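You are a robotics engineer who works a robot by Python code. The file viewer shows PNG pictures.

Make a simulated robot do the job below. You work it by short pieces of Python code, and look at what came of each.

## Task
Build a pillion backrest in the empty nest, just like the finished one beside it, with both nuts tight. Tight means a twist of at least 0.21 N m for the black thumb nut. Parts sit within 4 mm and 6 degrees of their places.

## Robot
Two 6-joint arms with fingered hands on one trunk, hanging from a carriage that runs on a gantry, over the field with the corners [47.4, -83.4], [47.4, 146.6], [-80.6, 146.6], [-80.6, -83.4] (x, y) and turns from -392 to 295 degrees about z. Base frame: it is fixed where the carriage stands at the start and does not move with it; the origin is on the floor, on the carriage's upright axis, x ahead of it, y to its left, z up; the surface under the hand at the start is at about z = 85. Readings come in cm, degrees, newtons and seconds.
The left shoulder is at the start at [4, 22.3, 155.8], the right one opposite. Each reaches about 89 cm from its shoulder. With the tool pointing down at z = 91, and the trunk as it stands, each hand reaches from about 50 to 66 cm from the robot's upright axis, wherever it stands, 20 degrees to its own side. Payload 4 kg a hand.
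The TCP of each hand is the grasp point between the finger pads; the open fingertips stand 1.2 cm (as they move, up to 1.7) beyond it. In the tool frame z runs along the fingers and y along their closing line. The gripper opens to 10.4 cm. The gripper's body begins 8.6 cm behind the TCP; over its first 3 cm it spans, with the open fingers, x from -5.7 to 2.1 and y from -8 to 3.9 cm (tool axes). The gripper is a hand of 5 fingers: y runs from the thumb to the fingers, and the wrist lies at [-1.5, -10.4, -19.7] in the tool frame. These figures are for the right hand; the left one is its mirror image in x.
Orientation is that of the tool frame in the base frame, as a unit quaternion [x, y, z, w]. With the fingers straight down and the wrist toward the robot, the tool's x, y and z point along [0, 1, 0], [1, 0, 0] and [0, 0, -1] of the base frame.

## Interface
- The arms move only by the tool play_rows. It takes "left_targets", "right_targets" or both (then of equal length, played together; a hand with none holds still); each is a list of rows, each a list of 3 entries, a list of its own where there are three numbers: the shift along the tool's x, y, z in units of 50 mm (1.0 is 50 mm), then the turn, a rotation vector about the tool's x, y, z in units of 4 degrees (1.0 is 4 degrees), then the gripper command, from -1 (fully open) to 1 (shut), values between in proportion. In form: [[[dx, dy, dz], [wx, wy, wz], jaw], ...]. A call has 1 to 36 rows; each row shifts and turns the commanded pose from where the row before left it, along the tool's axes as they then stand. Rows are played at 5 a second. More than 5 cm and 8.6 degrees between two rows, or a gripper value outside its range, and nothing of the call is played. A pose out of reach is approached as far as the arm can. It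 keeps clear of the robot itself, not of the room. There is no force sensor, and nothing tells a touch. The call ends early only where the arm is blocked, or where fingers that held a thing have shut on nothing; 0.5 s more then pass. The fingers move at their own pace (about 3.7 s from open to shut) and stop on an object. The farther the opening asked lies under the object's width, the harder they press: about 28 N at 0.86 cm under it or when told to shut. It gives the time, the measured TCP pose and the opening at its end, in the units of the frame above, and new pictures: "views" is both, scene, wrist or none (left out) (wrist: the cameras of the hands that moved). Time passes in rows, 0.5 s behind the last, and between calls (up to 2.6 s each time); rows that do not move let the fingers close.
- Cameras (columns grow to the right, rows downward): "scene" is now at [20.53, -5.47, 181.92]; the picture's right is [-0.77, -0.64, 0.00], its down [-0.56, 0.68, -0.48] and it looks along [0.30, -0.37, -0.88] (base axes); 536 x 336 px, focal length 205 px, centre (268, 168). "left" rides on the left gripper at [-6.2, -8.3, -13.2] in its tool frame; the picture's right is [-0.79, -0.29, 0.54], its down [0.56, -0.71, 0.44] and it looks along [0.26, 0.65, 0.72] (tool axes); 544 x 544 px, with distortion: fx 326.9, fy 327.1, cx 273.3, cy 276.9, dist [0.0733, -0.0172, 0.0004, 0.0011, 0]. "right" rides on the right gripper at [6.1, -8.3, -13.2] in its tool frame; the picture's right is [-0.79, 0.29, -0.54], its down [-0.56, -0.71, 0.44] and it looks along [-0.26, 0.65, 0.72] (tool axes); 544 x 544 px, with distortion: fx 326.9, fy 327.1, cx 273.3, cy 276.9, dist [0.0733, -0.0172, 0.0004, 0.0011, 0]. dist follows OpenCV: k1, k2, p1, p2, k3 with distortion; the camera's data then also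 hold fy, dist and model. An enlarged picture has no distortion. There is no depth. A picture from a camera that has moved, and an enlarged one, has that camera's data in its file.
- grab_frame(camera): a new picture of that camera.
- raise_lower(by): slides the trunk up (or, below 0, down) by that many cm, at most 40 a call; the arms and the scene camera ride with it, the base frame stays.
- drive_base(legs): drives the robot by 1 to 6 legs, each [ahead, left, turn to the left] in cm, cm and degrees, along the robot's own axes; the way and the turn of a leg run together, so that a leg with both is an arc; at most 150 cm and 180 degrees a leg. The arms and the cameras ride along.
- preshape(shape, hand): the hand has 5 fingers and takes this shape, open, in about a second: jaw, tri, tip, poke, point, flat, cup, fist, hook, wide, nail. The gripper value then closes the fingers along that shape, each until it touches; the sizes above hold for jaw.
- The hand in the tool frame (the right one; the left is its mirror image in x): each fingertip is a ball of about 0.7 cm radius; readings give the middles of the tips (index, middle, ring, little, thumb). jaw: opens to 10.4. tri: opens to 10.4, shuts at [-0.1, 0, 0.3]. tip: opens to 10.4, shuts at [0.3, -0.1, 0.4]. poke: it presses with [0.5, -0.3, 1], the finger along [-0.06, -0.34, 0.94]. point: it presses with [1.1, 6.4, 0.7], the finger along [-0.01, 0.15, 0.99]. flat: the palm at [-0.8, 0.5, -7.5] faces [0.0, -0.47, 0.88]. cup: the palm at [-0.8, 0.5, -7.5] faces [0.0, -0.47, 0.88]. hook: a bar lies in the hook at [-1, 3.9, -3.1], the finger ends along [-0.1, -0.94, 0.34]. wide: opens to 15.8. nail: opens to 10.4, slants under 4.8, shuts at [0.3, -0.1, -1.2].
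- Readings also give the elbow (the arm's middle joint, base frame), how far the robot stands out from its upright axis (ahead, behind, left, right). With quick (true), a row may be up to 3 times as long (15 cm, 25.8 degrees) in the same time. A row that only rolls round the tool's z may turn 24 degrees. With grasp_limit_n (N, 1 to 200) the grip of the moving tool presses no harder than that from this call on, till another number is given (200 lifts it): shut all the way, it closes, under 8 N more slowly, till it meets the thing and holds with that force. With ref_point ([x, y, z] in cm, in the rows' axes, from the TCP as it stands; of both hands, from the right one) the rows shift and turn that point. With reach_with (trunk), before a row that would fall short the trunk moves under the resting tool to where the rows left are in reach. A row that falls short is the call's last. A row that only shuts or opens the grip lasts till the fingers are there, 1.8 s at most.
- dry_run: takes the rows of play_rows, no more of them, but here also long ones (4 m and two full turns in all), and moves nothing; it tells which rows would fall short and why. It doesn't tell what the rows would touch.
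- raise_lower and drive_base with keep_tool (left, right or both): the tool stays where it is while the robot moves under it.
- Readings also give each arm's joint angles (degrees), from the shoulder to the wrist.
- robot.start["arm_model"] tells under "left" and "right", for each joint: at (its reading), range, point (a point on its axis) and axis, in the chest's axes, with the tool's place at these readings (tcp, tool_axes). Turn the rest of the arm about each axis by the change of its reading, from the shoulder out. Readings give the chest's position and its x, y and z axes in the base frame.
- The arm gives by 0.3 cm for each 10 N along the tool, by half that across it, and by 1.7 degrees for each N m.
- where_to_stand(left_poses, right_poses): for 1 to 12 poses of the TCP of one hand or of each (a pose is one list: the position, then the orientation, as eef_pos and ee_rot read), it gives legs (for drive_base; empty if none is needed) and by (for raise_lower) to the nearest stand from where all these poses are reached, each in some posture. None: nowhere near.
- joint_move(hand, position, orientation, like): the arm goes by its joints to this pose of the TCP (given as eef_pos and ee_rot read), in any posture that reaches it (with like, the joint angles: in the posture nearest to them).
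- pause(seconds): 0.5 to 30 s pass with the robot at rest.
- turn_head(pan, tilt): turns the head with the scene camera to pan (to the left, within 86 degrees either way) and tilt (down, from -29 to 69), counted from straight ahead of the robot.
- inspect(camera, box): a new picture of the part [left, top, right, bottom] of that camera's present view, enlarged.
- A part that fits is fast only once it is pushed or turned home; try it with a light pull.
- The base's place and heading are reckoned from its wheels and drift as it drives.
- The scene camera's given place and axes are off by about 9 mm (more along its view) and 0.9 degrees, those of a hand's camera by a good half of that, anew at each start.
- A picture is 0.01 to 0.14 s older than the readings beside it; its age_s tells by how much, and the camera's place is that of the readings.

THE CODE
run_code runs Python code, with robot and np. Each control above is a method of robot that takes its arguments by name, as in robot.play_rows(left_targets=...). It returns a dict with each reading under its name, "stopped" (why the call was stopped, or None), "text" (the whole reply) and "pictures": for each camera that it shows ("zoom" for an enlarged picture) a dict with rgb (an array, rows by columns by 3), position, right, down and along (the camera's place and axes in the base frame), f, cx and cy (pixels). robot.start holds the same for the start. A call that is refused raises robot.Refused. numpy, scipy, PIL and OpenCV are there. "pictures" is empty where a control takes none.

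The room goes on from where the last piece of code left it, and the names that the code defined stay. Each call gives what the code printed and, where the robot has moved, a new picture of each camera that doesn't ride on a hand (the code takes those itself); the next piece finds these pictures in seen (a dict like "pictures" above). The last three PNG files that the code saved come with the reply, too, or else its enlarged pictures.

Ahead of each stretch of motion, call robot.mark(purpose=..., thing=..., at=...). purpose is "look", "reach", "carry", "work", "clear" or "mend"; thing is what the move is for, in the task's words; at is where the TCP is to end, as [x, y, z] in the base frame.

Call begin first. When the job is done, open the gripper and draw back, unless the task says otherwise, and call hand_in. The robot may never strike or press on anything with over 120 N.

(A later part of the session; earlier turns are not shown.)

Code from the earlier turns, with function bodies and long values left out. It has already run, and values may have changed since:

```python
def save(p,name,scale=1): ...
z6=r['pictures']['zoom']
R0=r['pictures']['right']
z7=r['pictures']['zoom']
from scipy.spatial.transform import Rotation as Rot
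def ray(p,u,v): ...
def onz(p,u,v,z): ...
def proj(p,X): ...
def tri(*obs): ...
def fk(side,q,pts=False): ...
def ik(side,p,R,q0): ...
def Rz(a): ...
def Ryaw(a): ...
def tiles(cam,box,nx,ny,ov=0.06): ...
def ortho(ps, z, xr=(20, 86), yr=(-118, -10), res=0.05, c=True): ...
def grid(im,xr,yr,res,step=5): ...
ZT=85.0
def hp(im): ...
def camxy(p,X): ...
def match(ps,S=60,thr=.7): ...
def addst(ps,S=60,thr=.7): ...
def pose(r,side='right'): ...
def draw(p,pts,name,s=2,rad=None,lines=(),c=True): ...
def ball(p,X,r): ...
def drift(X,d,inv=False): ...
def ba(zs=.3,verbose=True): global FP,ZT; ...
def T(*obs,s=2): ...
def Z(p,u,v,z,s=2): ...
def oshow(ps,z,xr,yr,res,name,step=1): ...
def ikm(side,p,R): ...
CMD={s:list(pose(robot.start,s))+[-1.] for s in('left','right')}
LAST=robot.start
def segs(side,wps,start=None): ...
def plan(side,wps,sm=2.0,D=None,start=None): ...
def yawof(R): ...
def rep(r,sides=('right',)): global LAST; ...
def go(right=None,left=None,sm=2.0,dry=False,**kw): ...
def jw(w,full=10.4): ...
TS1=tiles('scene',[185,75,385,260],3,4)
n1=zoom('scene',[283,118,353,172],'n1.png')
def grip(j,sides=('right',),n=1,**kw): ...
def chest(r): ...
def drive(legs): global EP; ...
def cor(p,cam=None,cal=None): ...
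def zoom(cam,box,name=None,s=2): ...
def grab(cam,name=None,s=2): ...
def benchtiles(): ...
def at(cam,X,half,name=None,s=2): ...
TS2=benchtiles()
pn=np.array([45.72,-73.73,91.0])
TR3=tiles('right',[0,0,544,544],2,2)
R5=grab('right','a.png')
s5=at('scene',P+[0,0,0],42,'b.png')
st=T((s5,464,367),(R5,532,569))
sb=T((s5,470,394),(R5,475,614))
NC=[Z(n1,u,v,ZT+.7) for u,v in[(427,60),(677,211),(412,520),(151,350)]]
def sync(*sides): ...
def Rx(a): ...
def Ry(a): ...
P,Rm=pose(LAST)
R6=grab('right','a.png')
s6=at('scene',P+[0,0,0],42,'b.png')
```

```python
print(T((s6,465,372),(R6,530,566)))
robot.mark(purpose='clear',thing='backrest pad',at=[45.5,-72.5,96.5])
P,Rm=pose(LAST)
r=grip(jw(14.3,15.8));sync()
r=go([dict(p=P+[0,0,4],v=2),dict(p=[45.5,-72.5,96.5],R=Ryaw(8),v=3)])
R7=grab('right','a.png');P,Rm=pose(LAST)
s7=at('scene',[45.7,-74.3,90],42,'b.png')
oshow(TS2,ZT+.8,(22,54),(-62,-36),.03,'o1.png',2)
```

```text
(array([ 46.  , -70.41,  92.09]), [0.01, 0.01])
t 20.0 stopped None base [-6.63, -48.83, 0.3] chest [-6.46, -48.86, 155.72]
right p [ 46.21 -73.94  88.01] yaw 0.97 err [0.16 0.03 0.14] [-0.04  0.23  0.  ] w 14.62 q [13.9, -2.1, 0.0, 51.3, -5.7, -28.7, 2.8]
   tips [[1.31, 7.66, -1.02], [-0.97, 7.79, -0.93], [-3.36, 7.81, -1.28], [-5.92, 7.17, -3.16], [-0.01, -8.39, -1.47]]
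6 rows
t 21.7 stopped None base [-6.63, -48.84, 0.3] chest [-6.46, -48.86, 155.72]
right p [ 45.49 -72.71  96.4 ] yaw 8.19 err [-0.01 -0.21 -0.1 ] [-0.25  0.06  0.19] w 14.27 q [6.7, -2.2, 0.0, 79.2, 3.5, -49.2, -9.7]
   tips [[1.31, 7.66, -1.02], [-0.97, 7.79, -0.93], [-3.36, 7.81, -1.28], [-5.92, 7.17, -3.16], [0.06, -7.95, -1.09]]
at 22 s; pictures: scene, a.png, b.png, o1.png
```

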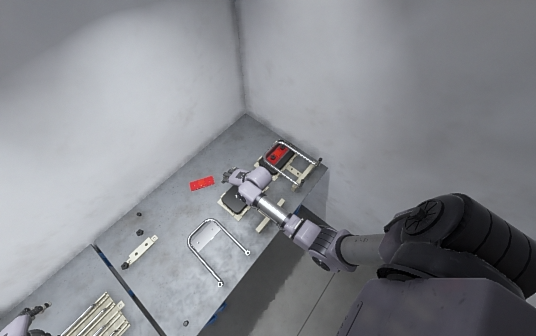

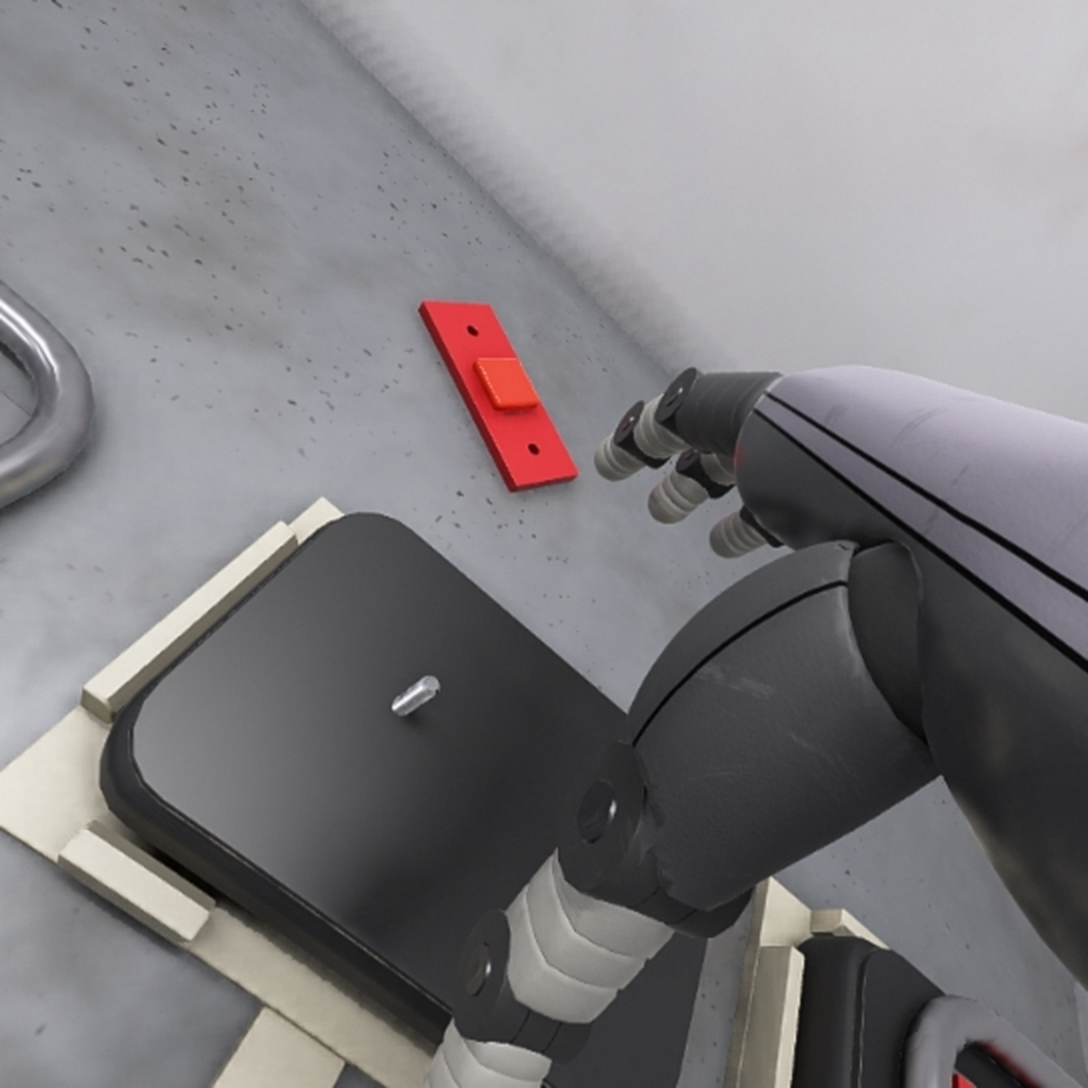

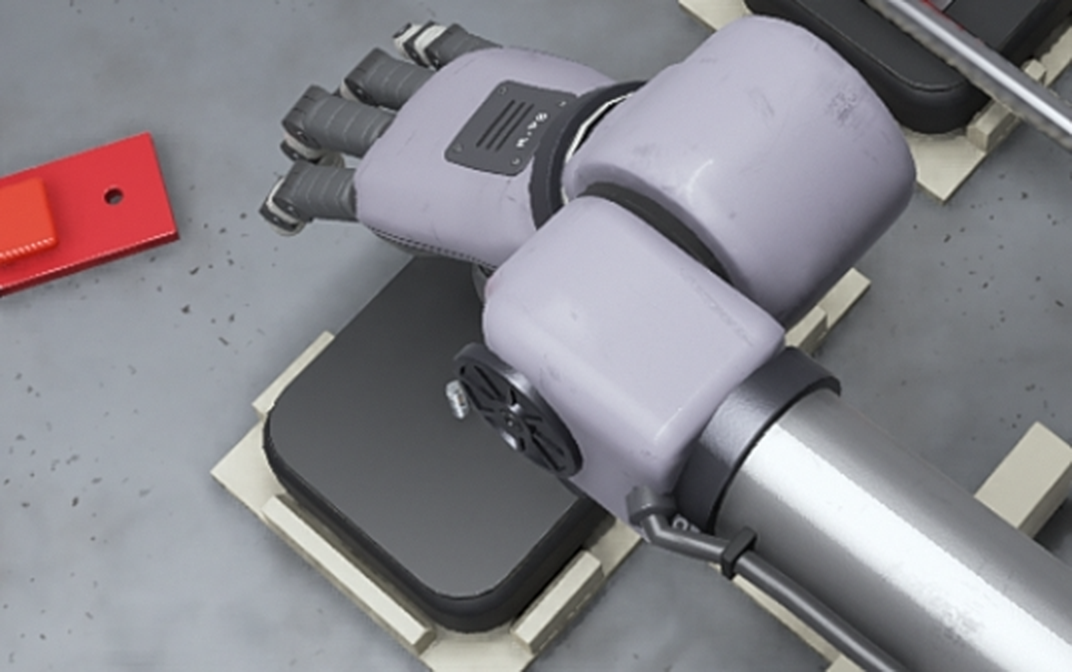

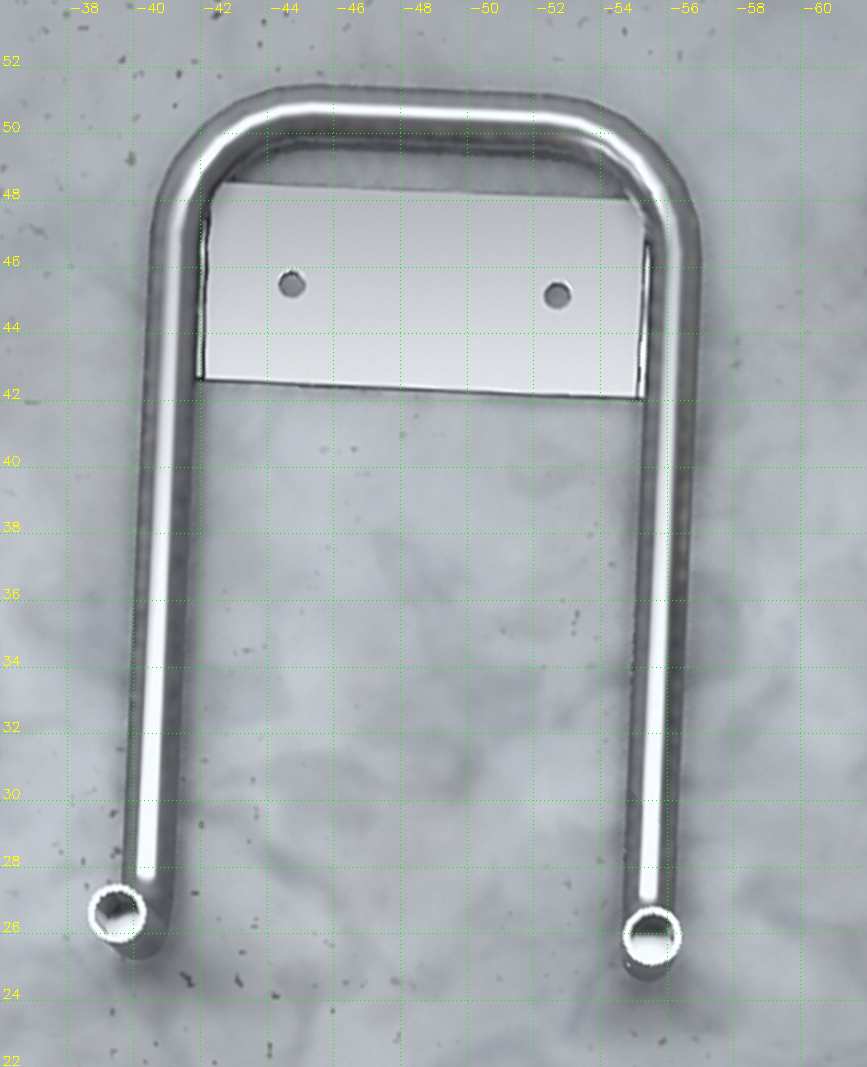

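```python
TR4=tiles('right',[0,0,544,544],2,2);addst(TR4,S=15);ba(verbose=False);print(ZT)
HY=-2.6;HO=np.array([45.45,-48.76,0])
gl=HO+Rz(HY)@[-7,7.5,0];gr=HO+Rz(HY)@[-7,-7.5,0];print(gl,gr)
robot.mark(purpose='reach',thing='backrest hoop',at=[float(gr[0]),float(gr[1]),86.6])
r=robot.preshape(shape='jaw',hand='right');CMD['right'][2]=-1;rep(r);sync('right','left')
J=jw(3.8)
WR=[dict(p=gr+[2,-5,94.5],R=Ryaw(75),j=J),dict(p=gr+[0,0,90],R=Ryaw(90+HY),v=3)]
WL=[dict(p=gl+[2,5,95.5],R=Ryaw(-78),j=J),dict(p=gl+[0,0,90],R=Ryaw(-90+HY),v=3)]
d=go(WR,WL,dry=True)
if 'every row' in d['text']:
    r=go(WR,WL)
    R8=grab('right','a.png');L8=grab('left','c.png');s8=at('scene',[40,-48.5,88],60,'b.png')
```

```text
right 159 matches; shift [-0.21  0.16] spread [0.03 0.05]
85.17983936815229
[ 38.8  -40.95   0.  ] [ 38.12 -55.93   0.  ]
t 22.6 stopped None base [-6.63, -48.83, 0.3] chest [-6.45, -48.85, 155.72]
right p [ 45.53 -72.69  96.39] yaw 8.03 err [ 0.03 -0.19 -0.11] [-0.08 -0.09  0.03] w 9.74 q [6.9, -2.1, 0.0, 79.0, 3.6, -49.2, -9.6]
   tips [[1.1, 5.9, 0.35], [-0.94, 6.07, 0.34], [-3.17, 6.34, -0.13], [-5.51, 5.78, -1.94], [0.01, -6.01, 0.07]]
15 rows: every row is in reach
left fingertips at the last pose, as now bent (base frame): [[37.6, -46.6, 89.7], [39.7, -46.8, 89.6], [41.8, -46.9, 90.0], [44.2, -46.6, 91.8], [39.2, -35.0, 89.8]]
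right fingertips at the last pose, as now bent (base frame): [[37.3, -49.9, 89.6], [39.4, -49.8, 89.5], [41.5, -49.8, 90.0], [43.9, -50.4, 91.8], [37.9, -61.8, 89.8]]
15 rows
t 26.2 stopped None base [-6.63, -48.83, 0.3] chest [-6.45, -48.86, 155.72]
right p [ 38.12 -55.65  89.9 ] yaw 87.02 err [ 0.    0.28 -0.1 ] [ 0.22 -0.23 -0.38] w 3.67 q [17.6, -10.3, 0.0, 56.6, 28.5, -72.3, -92.5]
   tips [[0.8, 2.58, 0.33], [-0.97, 2.6, 0.37], [-2.79, 2.58, -0.03], [-4.91, 2.7, -1.24], [0.05, -2.7, 0.28]]
left p [ 38.9  -40.83  89.96] yaw -92.64 err [ 0.1   0.12 -0.04] [-0.12 -0.11 -0.04] w 4.49 q [22.2, -9.3, 0.0, 50.0, 29.7, -74.2, -98.1]
   tips [[-0.9, 3.75, 0.42], [1.0, 2.6, 0.35], [2.73, 2.61, -0.06], [4.94, 2.73, -1.22], [-0.06, -2.72, 0.28]]
at 26 s; pictures: scene, a.png, c.png, b.png
```

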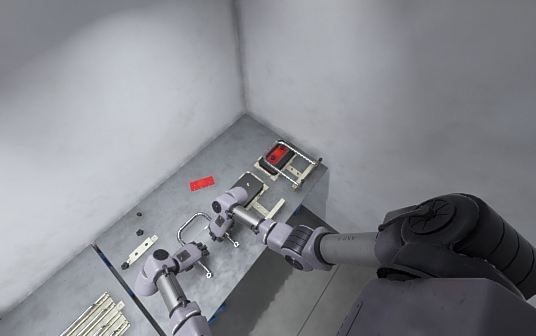

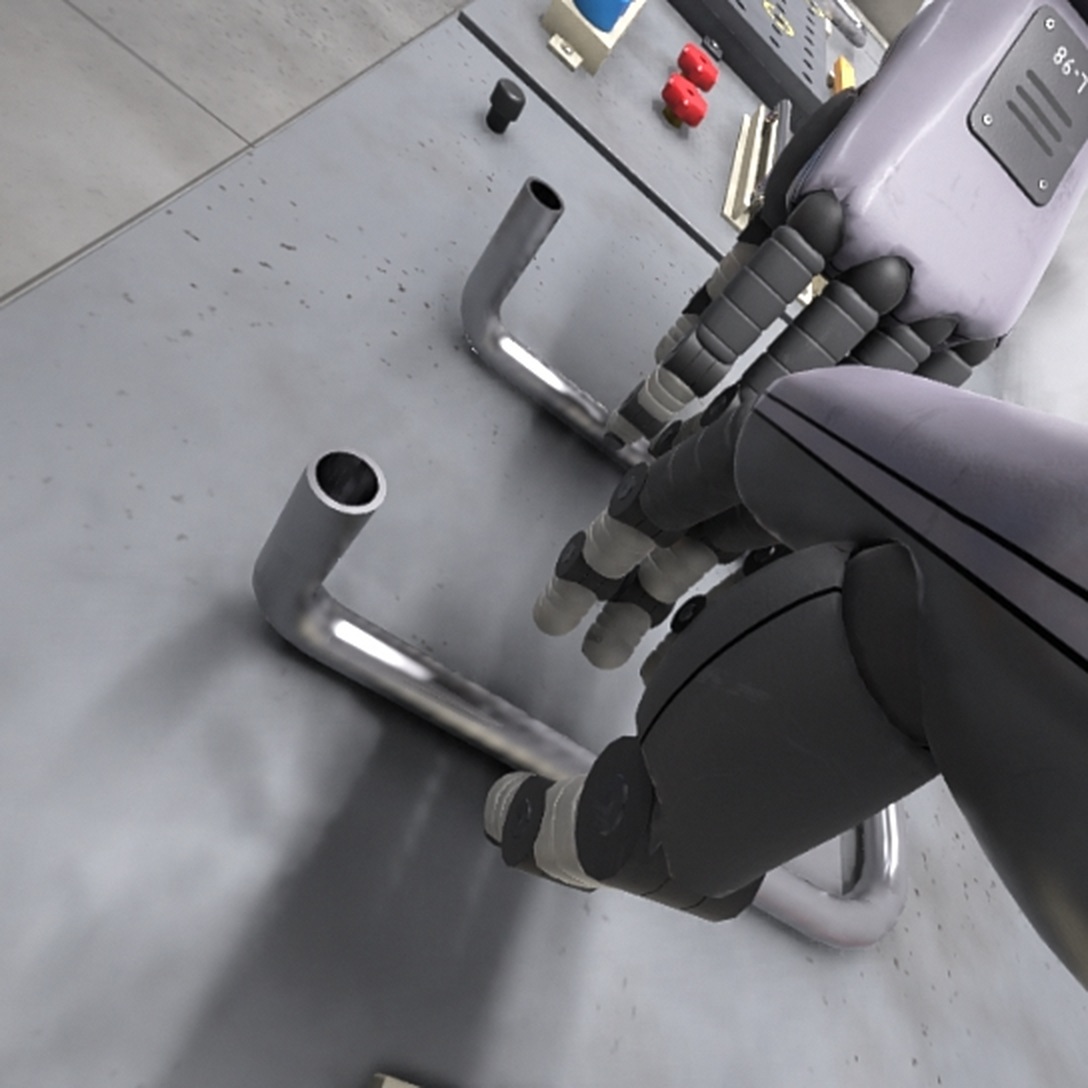

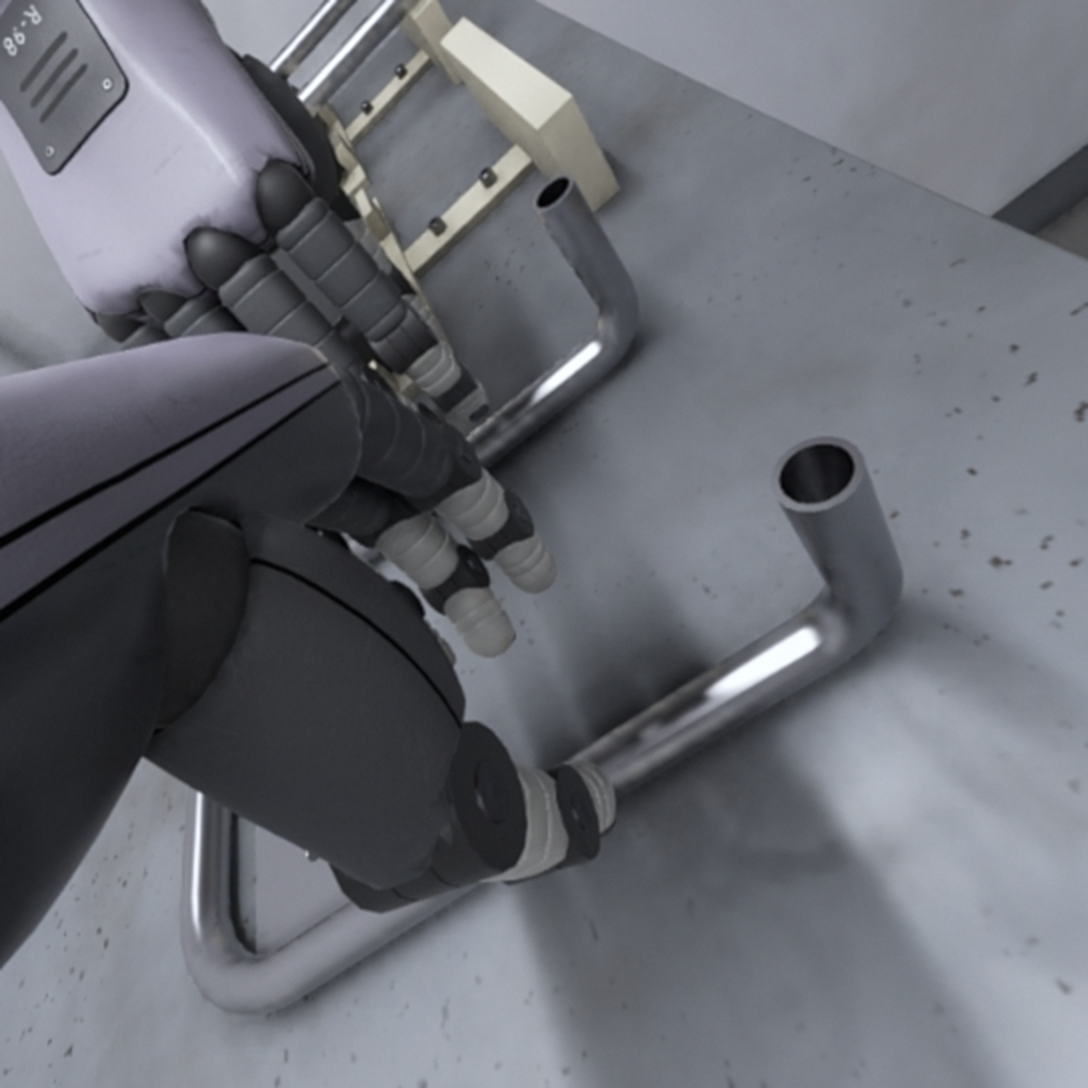

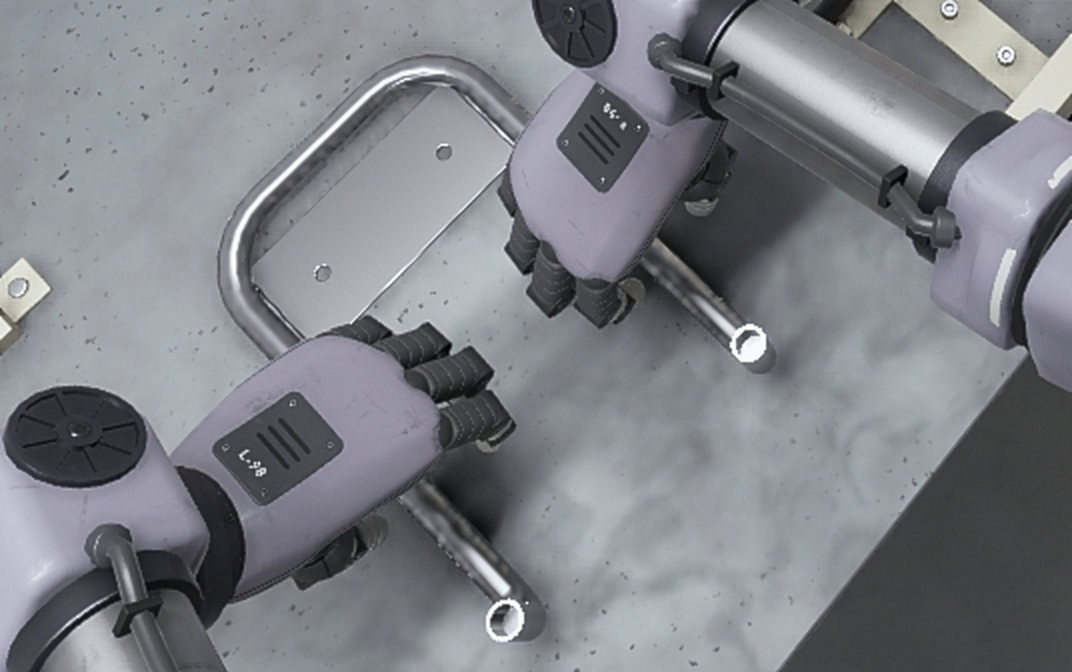

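```python
TR5=tiles('right',[0,0,544,544],2,2);addst(TR5,S=15);ba()
sp=at('scene',[45.8,-74.3,91],40,'d.png')
print('ends',T((s8,748,343),(R8,346,482)),T((s8,505,620),(R8,545,194)))
print('holes',T((s8,322,272),(z7,270,299),(R0,413,580)),T((s8,444,152),(z7,362,204),(R0,515,651)))
sync('right','left')
zg=ZT+1.1
r=go([dict(p=gr+[0,0,zg],R=Ryaw(90+HY),v=1.2,j=jw(3.0))],[dict(p=gl+[0,0,zg],R=Ryaw(-90+HY),v=1.2,j=jw(3.0))])
R9=grab('right','a.png');L9=grab('left','c.png')
```

```text
right 18 matches; shift [-0.15 -0.25] spread [0.01 0.04]
scene [-0.62  0.92 -0.59 -0.11  0.84 -0.21] sd [0.06 0.06 0.11 0.03 0.05 0.07]
right [-0.07 -0.25 -0.06  0.43 -0.37  0.04] sd [0.04 0.03 0.06 0.05 0.04 0.06]
z 85.21 sd 0.08 drift {1: array([0., 0., 0.]), 0: array([ 0.03, -0.11, -0.05])}
med err [0.006, 0.006, 0.011, 0.007, 0.009, 0.01, 0.006, 0.013] max station [0.06 0.04 0.11 0.08 0.11 0.05]
ends (array([ 31.01, -54.94,  91.96]), [0.04, 0.04]) (array([ 31.15, -39.99,  92.19]), [0.02, 0.02])
holes (array([ 47.23, -44.53,  86.07]), [3.51, 1.77, 1.79]) (array([ 46.76, -52.34,  86.57]), [3.61, 1.73, 1.93])
6 rows
t 28.0 stopped None base [-6.63, -48.83, 0.3] chest [-6.45, -48.84, 155.72]
right p [ 38.19 -55.94  86.42] yaw 87.48 err [ 0.07 -0.01  0.11] [0.   0.11 0.08] w 3.18 q [23.7, -8.9, 0.0, 40.1, 32.1, -63.9, -98.3]
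   tips [[0.78, 2.26, 0.41], [-1.03, 2.33, 0.49], [-2.86, 2.29, -0.08], [-4.78, 2.38, -1.22], [-0.05, -2.21, 0.29]]
left p [ 38.82 -40.9   86.27] yaw -92.52 err [ 0.02  0.05 -0.04] [-0.12 -0.11  0.08] w 3.06 q [31.3, -8.3, 0.0, 27.0, 34.4, -62.2, -106.0]
   tips [[-0.73, 2.17, 0.39], [1.01, 2.11, 0.42], [2.85, 2.2, -0.01], [4.81, 2.31, -1.2], [0.02, -2.34, 0.31]]
at 28 s; pictures: scene, d.png, a.png, c.png
```

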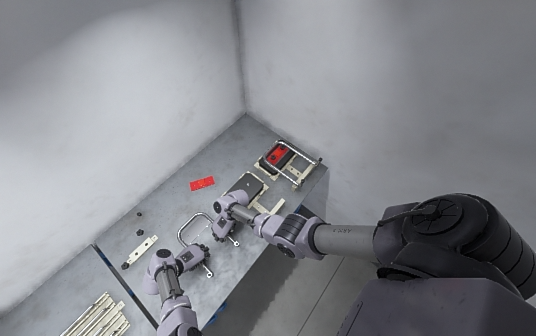

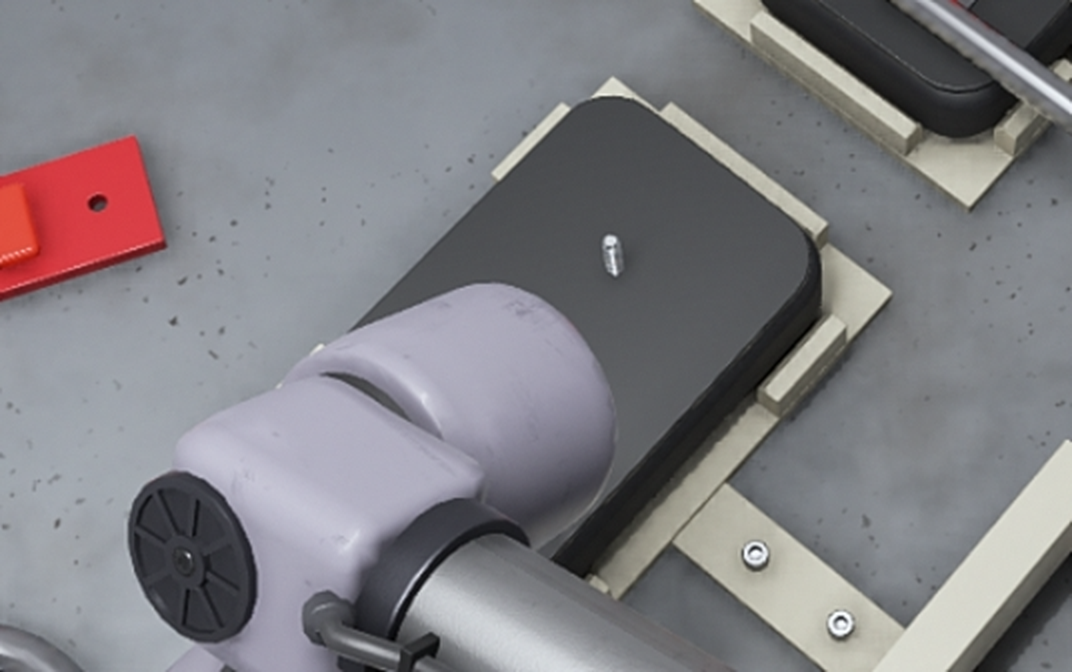

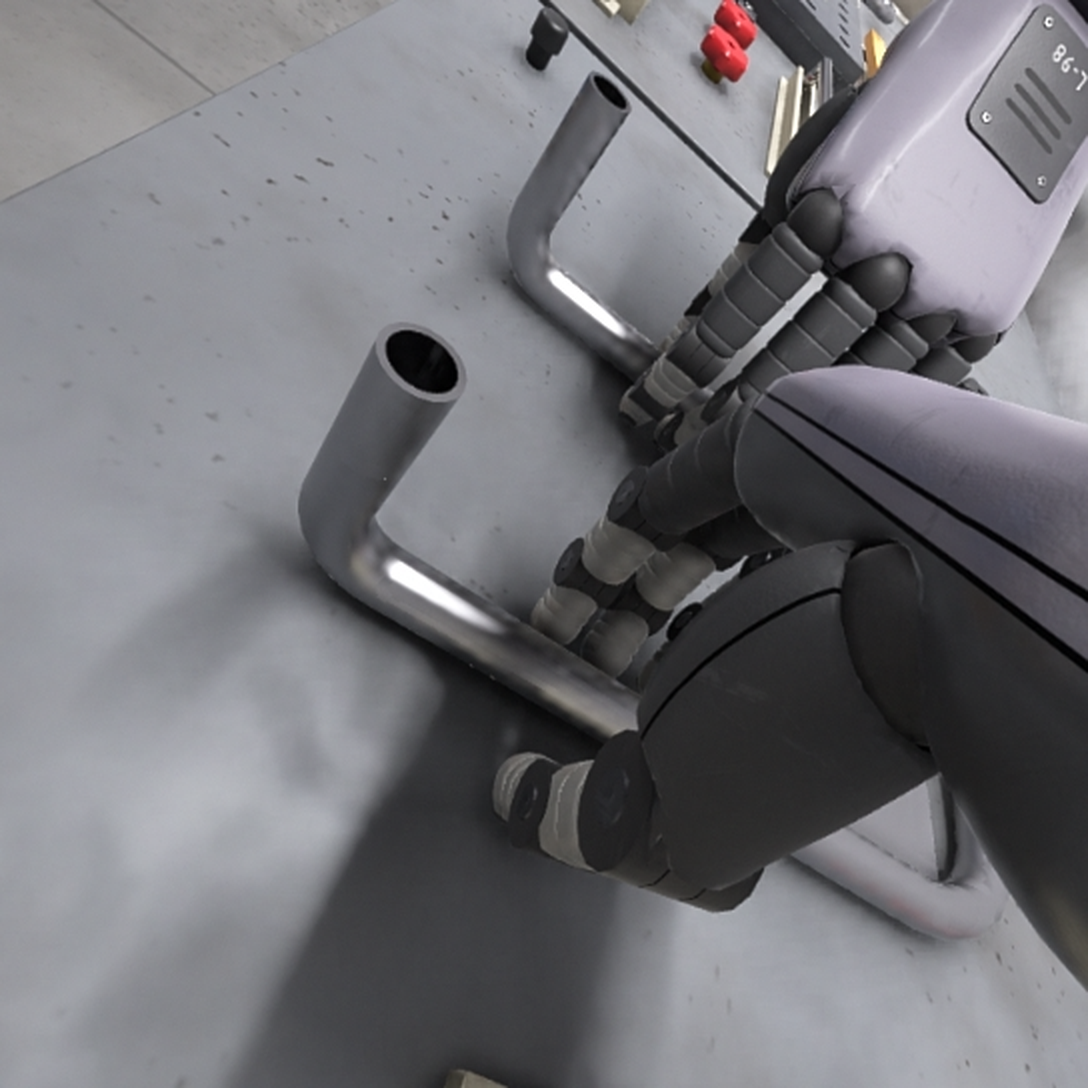

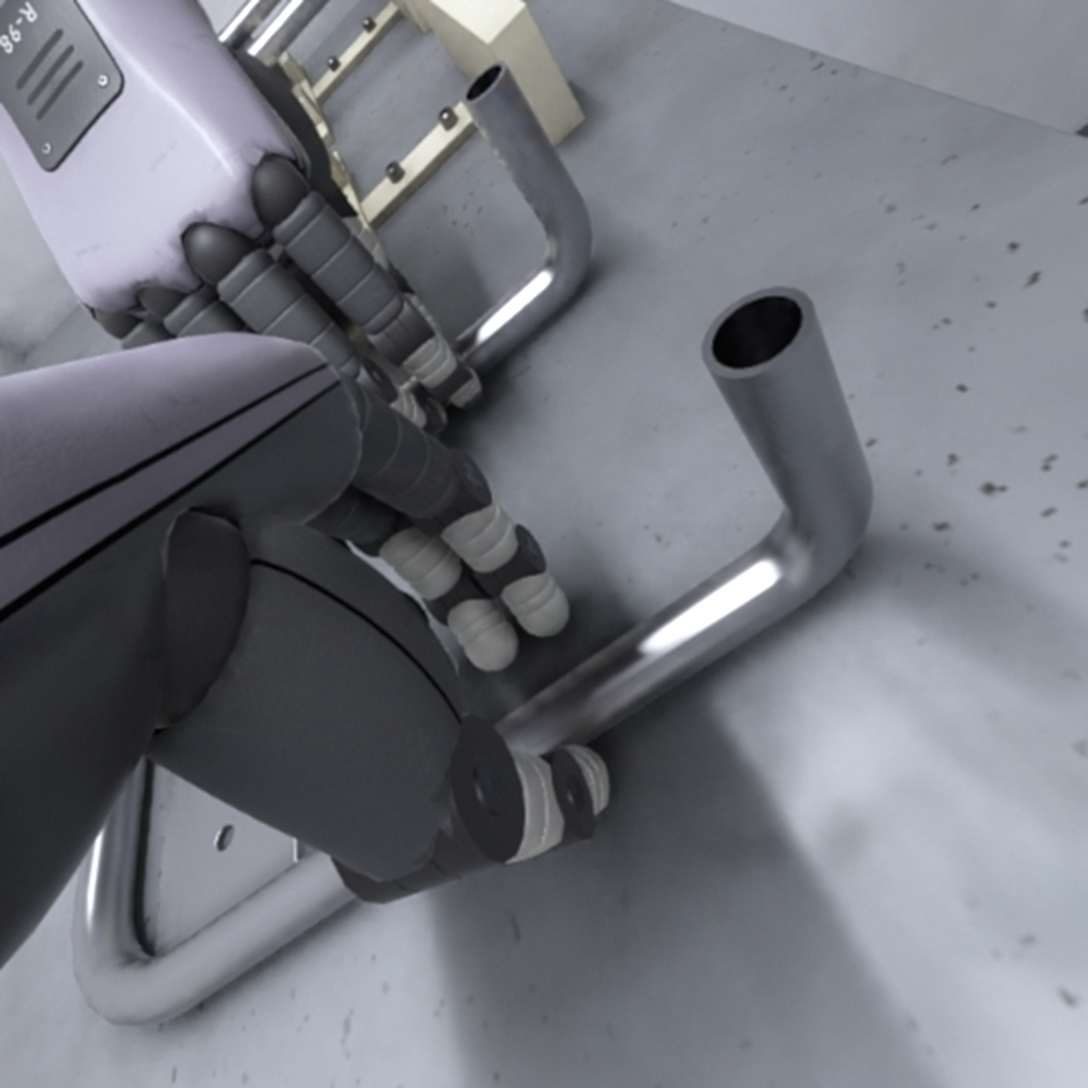

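```python
TS3=benchtiles();addst(TS3,S=15);ba(verbose=False)
oshow(TS3,ZT+.8,(22,84),(-115,-14),.06,'o1.png',5)
s9=at('scene',[42,-48.5,88],58,'b.png')
print(Z(s8,322,272,ZT+.35),Z(s8,444,152,ZT+.35))
print('ends',T((s8,748,343),(R9,421,362)),T((s8,505,620),(R9,611,94)))
```

```text
scene 431 matches; shift [-0.02  0.01] spread [0.03 0.05]
[ 51.14 -43.76  85.56] [ 50.98 -51.74  85.56]
ends (array([ 31.09, -54.92,  91.98]), [0.03, 0.03]) (array([ 31.23, -39.97,  92.07]), [0.02, 0.02])
at 28 s; pictures: o1.png, b.png
```

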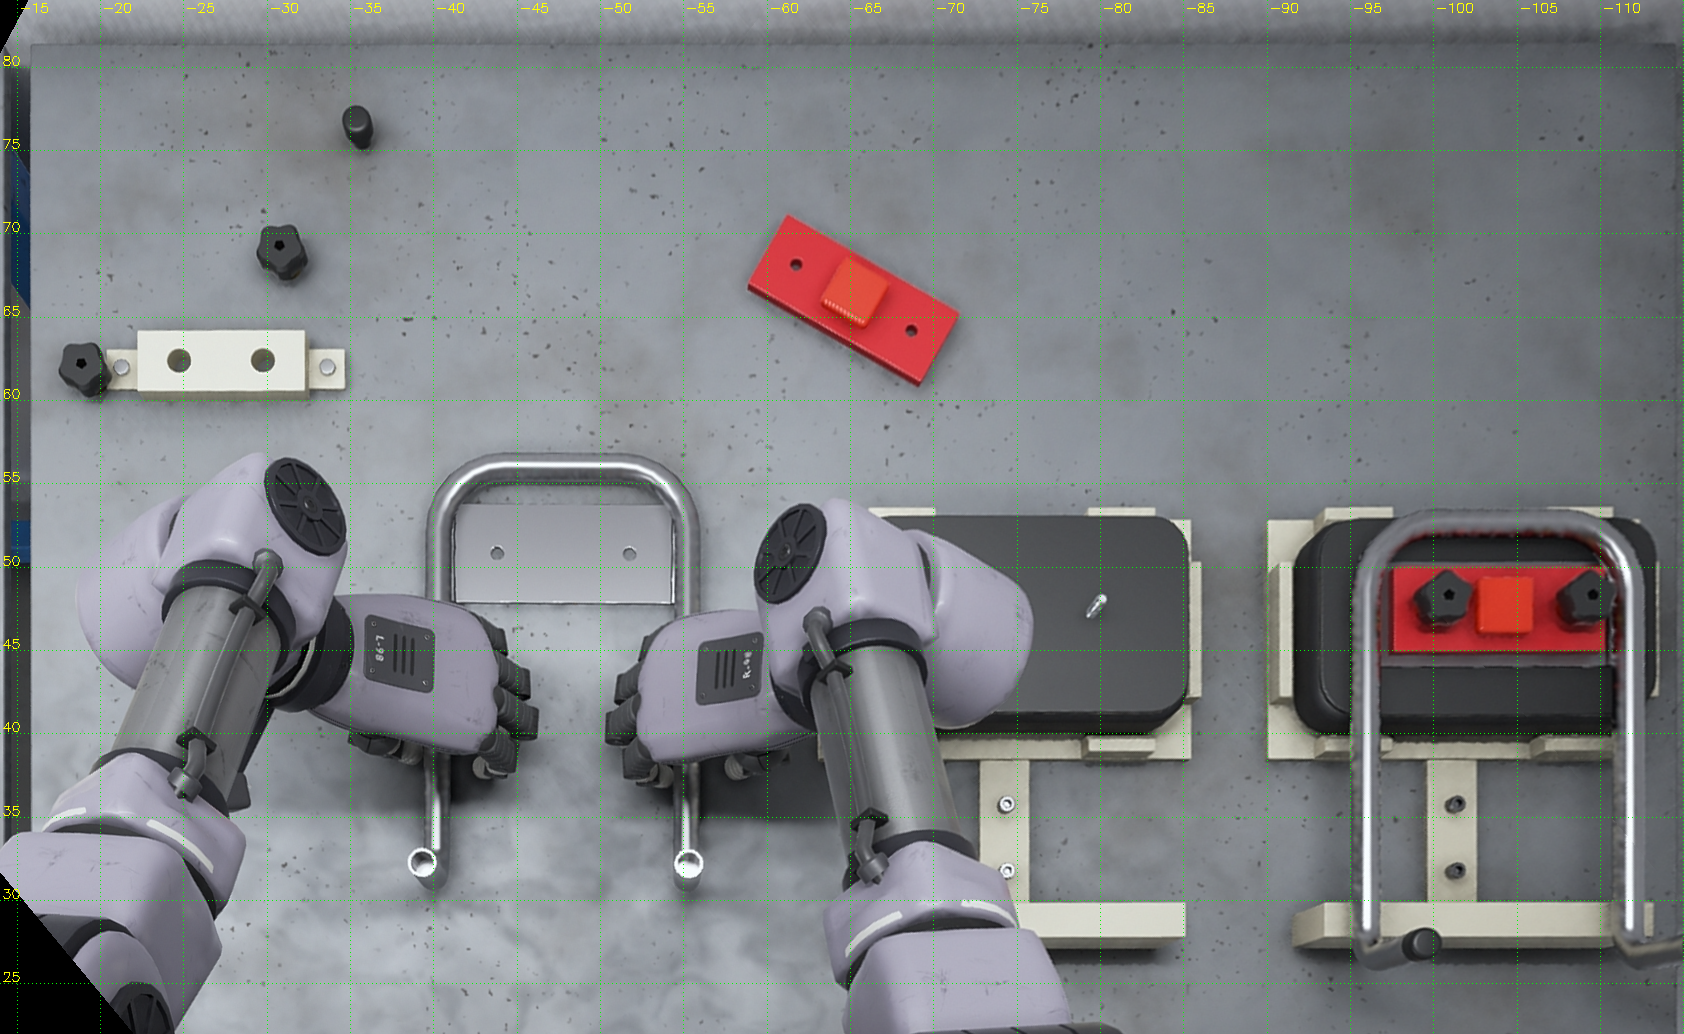

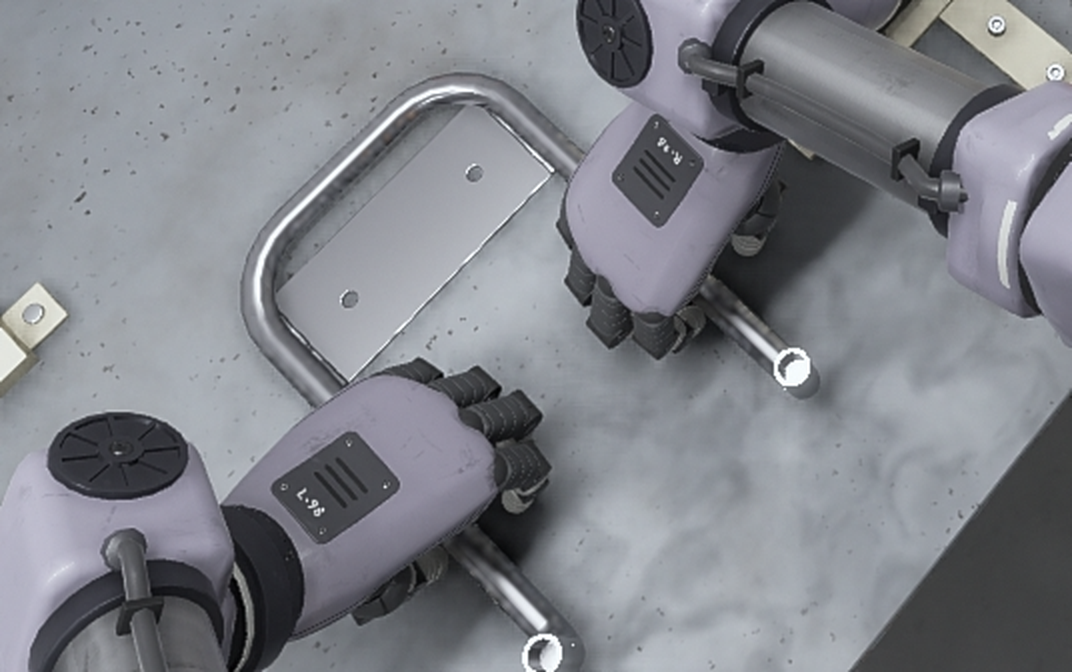

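```python
ha=Z(s9,350,298,ZT+.35);hb=Z(s9,474,172,ZT+.35);eb=T((s9,792,367),(R9,421,362));ea=T((s9,542,654),(R9,611,94));print(ha,hb,ea,eb)
HO=(ha+hb)/2;e=(ea[0]+eb[0])/2;HY=np.degrees(np.arctan2(*(HO-e)[1::-1]));print(HO,HY,np.linalg.norm((HO-e)[:2]));HO[2]=0
gl=HO+Rz(HY)@[-7.8,7.5,0];gr=HO+Rz(HY)@[-7.8,-7.5,0];print(gl,gr)
robot.mark(purpose='reach',thing='backrest hoop',at=[float(gr[0]),float(gr[1]),float(zg)])
sync('right','left')
r=go([dict(p=gr+[-5.2,0,zg+.6],R=Ryaw(90+HY),v=1,j=jw(3.8))],[dict(p=gl+[-5.2,0,zg+.6],R=Ryaw(-90+HY),v=1,j=jw(3.8))],sm=1)
r=drive([[5.2,0,0]])
TS4=benchtiles();addst(TS4,S=25);TR6=tiles('right',[0,0,544,544],2,2);addst(TR6,S=25);ba()
s10=at('scene',[42,-48,88],62,'b.png');R10=grab('right','a.png')
```

```text
[ 51.02 -43.8   85.56] [ 51.02 -51.77  85.56] (array([ 31.19, -40.18,  92.13]), [0.07, 0.07]) (array([ 31.06, -55.13,  92.14]), [0.06, 0.06])
[ 51.02 -47.79  85.56] -0.3888078819261737 19.89301244281996
[ 43.27 -40.23   0.  ] [ 43.17 -55.23   0.  ]
3 rows
t 29.1 stopped None base [-6.63, -48.83, 0.3] chest [-6.44, -48.86, 155.72]
right p [ 37.96 -55.4   86.9 ] yaw 90.00 err [-0.01 -0.17 -0.01] [-0.23  0.12  0.39] w 3.8 q [23.5, -9.8, 0.0, 41.1, 30.8, -65.6, -99.1]
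   tips [[0.8, 2.66, 0.41], [-0.94, 2.63, 0.49], [-2.8, 2.57, 0.05], [-4.94, 2.76, -1.12], [-0.06, -2.58, 0.26]]
left p [ 38.19 -40.31  87.12] yaw -90.34 err [ 0.12 -0.08  0.21] [0.11 0.11 0.05] w 3.86 q [24.1, -8.2, 0.0, 41.1, 32.0, -67.3, -100.5]
   tips [[-0.79, 2.53, 0.4], [1.07, 2.58, 0.45], [2.83, 2.58, 0.04], [4.83, 2.73, -1.22], [-0.02, -2.6, 0.32]]
t 30.2 stopped None base [-1.44, -48.88, 0.3] chest [-1.38, -48.87, 155.68]
right p [ 42.98 -55.28  86.92] yaw 90.00 err [-0.01 -0.17 -0.01] [-0.23  0.12  0.39] w 3.8 q [23.5, -9.7, 0.0, 41.1, 30.8, -65.6, -99.1]
   tips [[0.8, 2.66, 0.41], [-0.94, 2.63, 0.49], [-2.8, 2.57, 0.05], [-4.94, 2.76, -1.12], [-0.06, -2.58, 0.26]]
left p [ 43.14 -40.23  87.06] yaw -90.34 err [ 0.12 -0.08  0.21] [0.11 0.11 0.05] w 3.86 q [24.2, -8.2, 0.0, 41.1, 32.0, -67.3, -100.5]
   tips [[-0.79, 2.53, 0.4], [1.07, 2.58, 0.45], [2.83, 2.58, 0.04], [4.83, 2.73, -1.22], [-0.02, -2.6, 0.32]]
[51.8, 9.4, 28.6, 28.7]
scene 418 matches; shift [0.   0.01] spread [0.05 0.09]
right 9 matches; shift [ 0.07 -0.07] spread [0.01 0.02]
scene [-0.62  0.94 -0.52 -0.09  0.84 -0.17] sd [0.05 0.05 0.1  0.03 0.04 0.06]
right [-0.07 -0.26 -0.04  0.42 -0.35  0.06] sd [0.04 0.03 0.05 0.04 0.04 0.05]
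z 85.22 sd 0.08 drift {2: array([0., 0., 0.]), 0: array([ 0.06, -0.15, -0.03]), 1: array([ 0.02, -0.02,  0.  ])}
med err [0.007, 0.006, 0.011, 0.009, 0.01, 0.011, 0.006, 0.012, 0.009, 0.011, 0.009] max station [0.07 0.04 0.11 0.09 0.1  0.06]
at 30 s; pictures: scene, b.png, a.png
```

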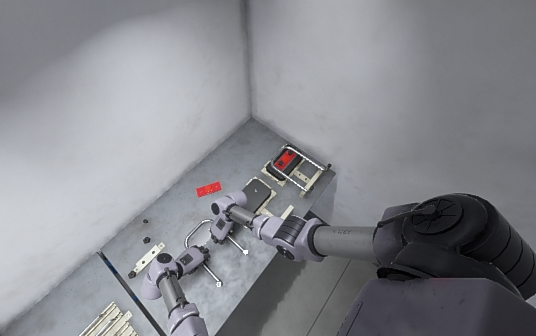

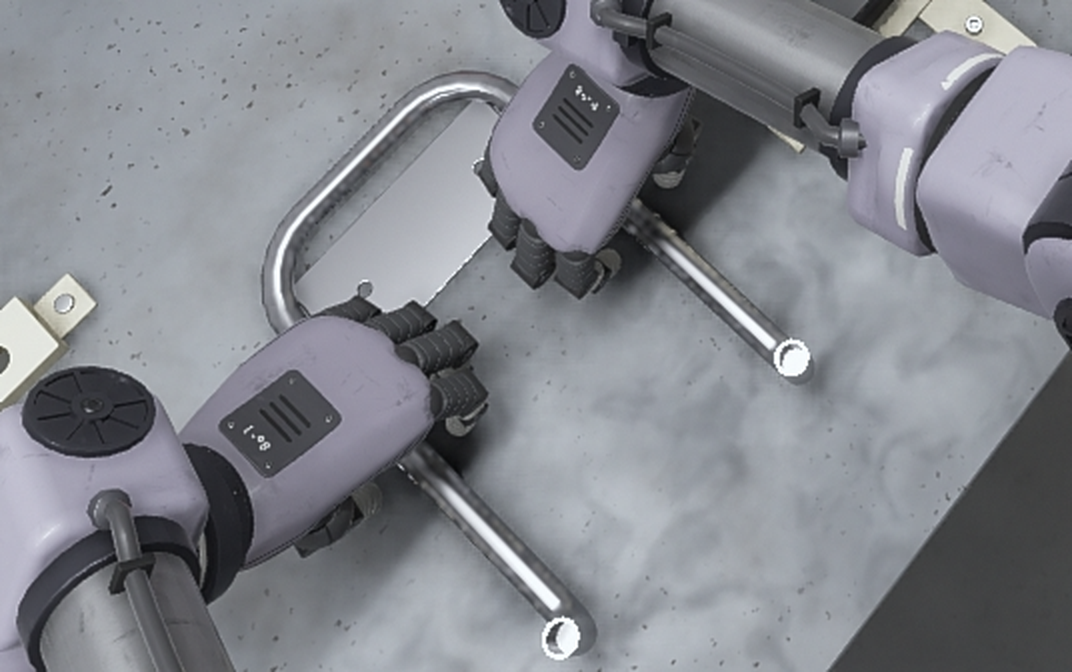

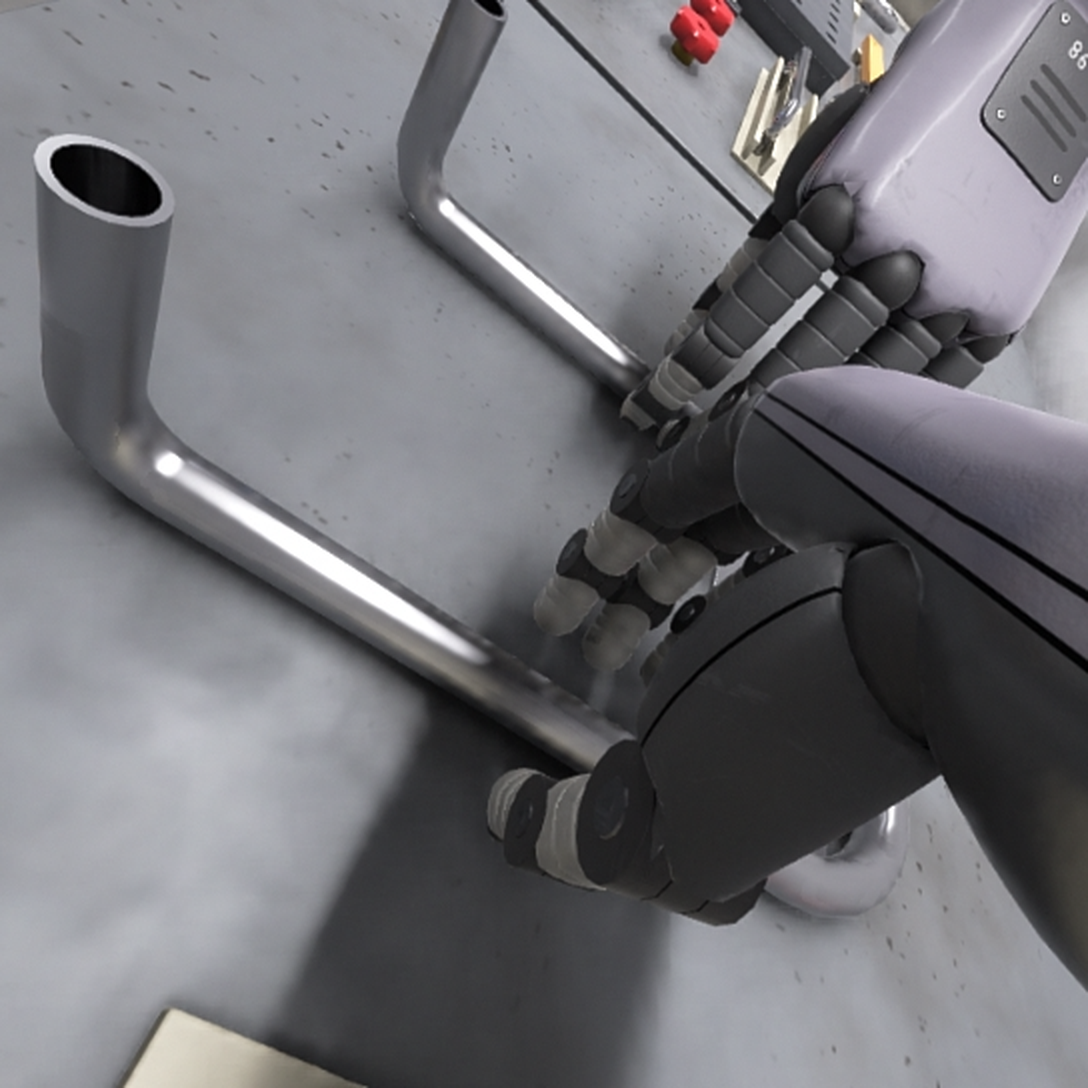

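```python
print(Z(s10,365,288,ZT+.35),T((s10,792,357),(R10,104,180)))
sync('right','left');zg=ZT+1.05
r=go([dict(p=[43.0,-55.25,zg],R=Ryaw(90+HY),v=.6,j=jw(2.8))],[dict(p=[43.1,-40.25,zg],R=Ryaw(-90+HY),v=.6,j=jw(2.8))],sm=1)
r=grip(jw(.6),('right','left'))
R11=grab('right','a.png');s11=at('scene',[42,-48,88],62,'b.png');L11=grab('left','c.png')
```

```text
[ 51.03 -43.86  85.57] (array([ 31.06, -55.29,  92.14]), [0.01, 0.01])
3 rows
t 31.3 stopped None base [-1.42, -48.88, 0.3] chest [-1.36, -48.87, 155.68]
right p [ 42.98 -55.28  86.2 ] yaw 89.31 err [-0.02 -0.03 -0.07] [-0.11  0.11 -0.3 ] w 2.67 q [25.0, -9.5, 0.0, 37.4, 31.8, -63.5, -100.0]
   tips [[0.67, 1.95, 0.35], [-0.96, 1.91, 0.44], [-2.82, 2.13, -0.02], [-4.83, 2.26, -1.19], [0.07, -1.93, 0.22]]
left p [ 43.26 -40.19  86.18] yaw -90.34 err [ 0.16  0.06 -0.09] [0.11 0.11 0.05] w 2.71 q [26.2, -8.0, 0.0, 35.9, 33.2, -64.7, -102.4]
   tips [[-0.7, 1.95, 0.34], [0.97, 2.19, 0.42], [2.83, 2.11, 0.03], [4.72, 2.28, -1.19], [-0.02, -1.84, 0.16]]
t 32.6 stopped None base [-1.42, -48.88, 0.3] chest [-1.36, -48.88, 155.68]
right p [ 42.95 -55.23  86.2 ] yaw 89.43 err [-0.05  0.02 -0.07] [-0.11  0.11 -0.18] w 1.12 q [24.9, -9.5, 0.0, 37.5, 31.8, -63.5, -100.1]
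   tips [[0.65, 1.37, 0.44], [-0.98, 1.31, 0.42], [-2.7, 1.29, 0.03], [-4.52, 0.92, -1.14], [0.0, -1.2, 0.14]]
left p [ 43.24 -40.24  86.2 ] yaw -90.57 err [ 0.14  0.01 -0.07] [ 0.12  0.23 -0.18] w 1.03 q [26.2, -8.0, 0.0, 35.9, 33.2, -64.8, -102.5]
   tips [[-0.72, 1.28, 0.34], [0.95, 1.29, 0.4], [2.74, 1.15, 0.1], [4.52, 0.97, -1.13], [-0.09, -1.18, 0.19]]
at 33 s; pictures: scene, a.png, b.png, c.png
```

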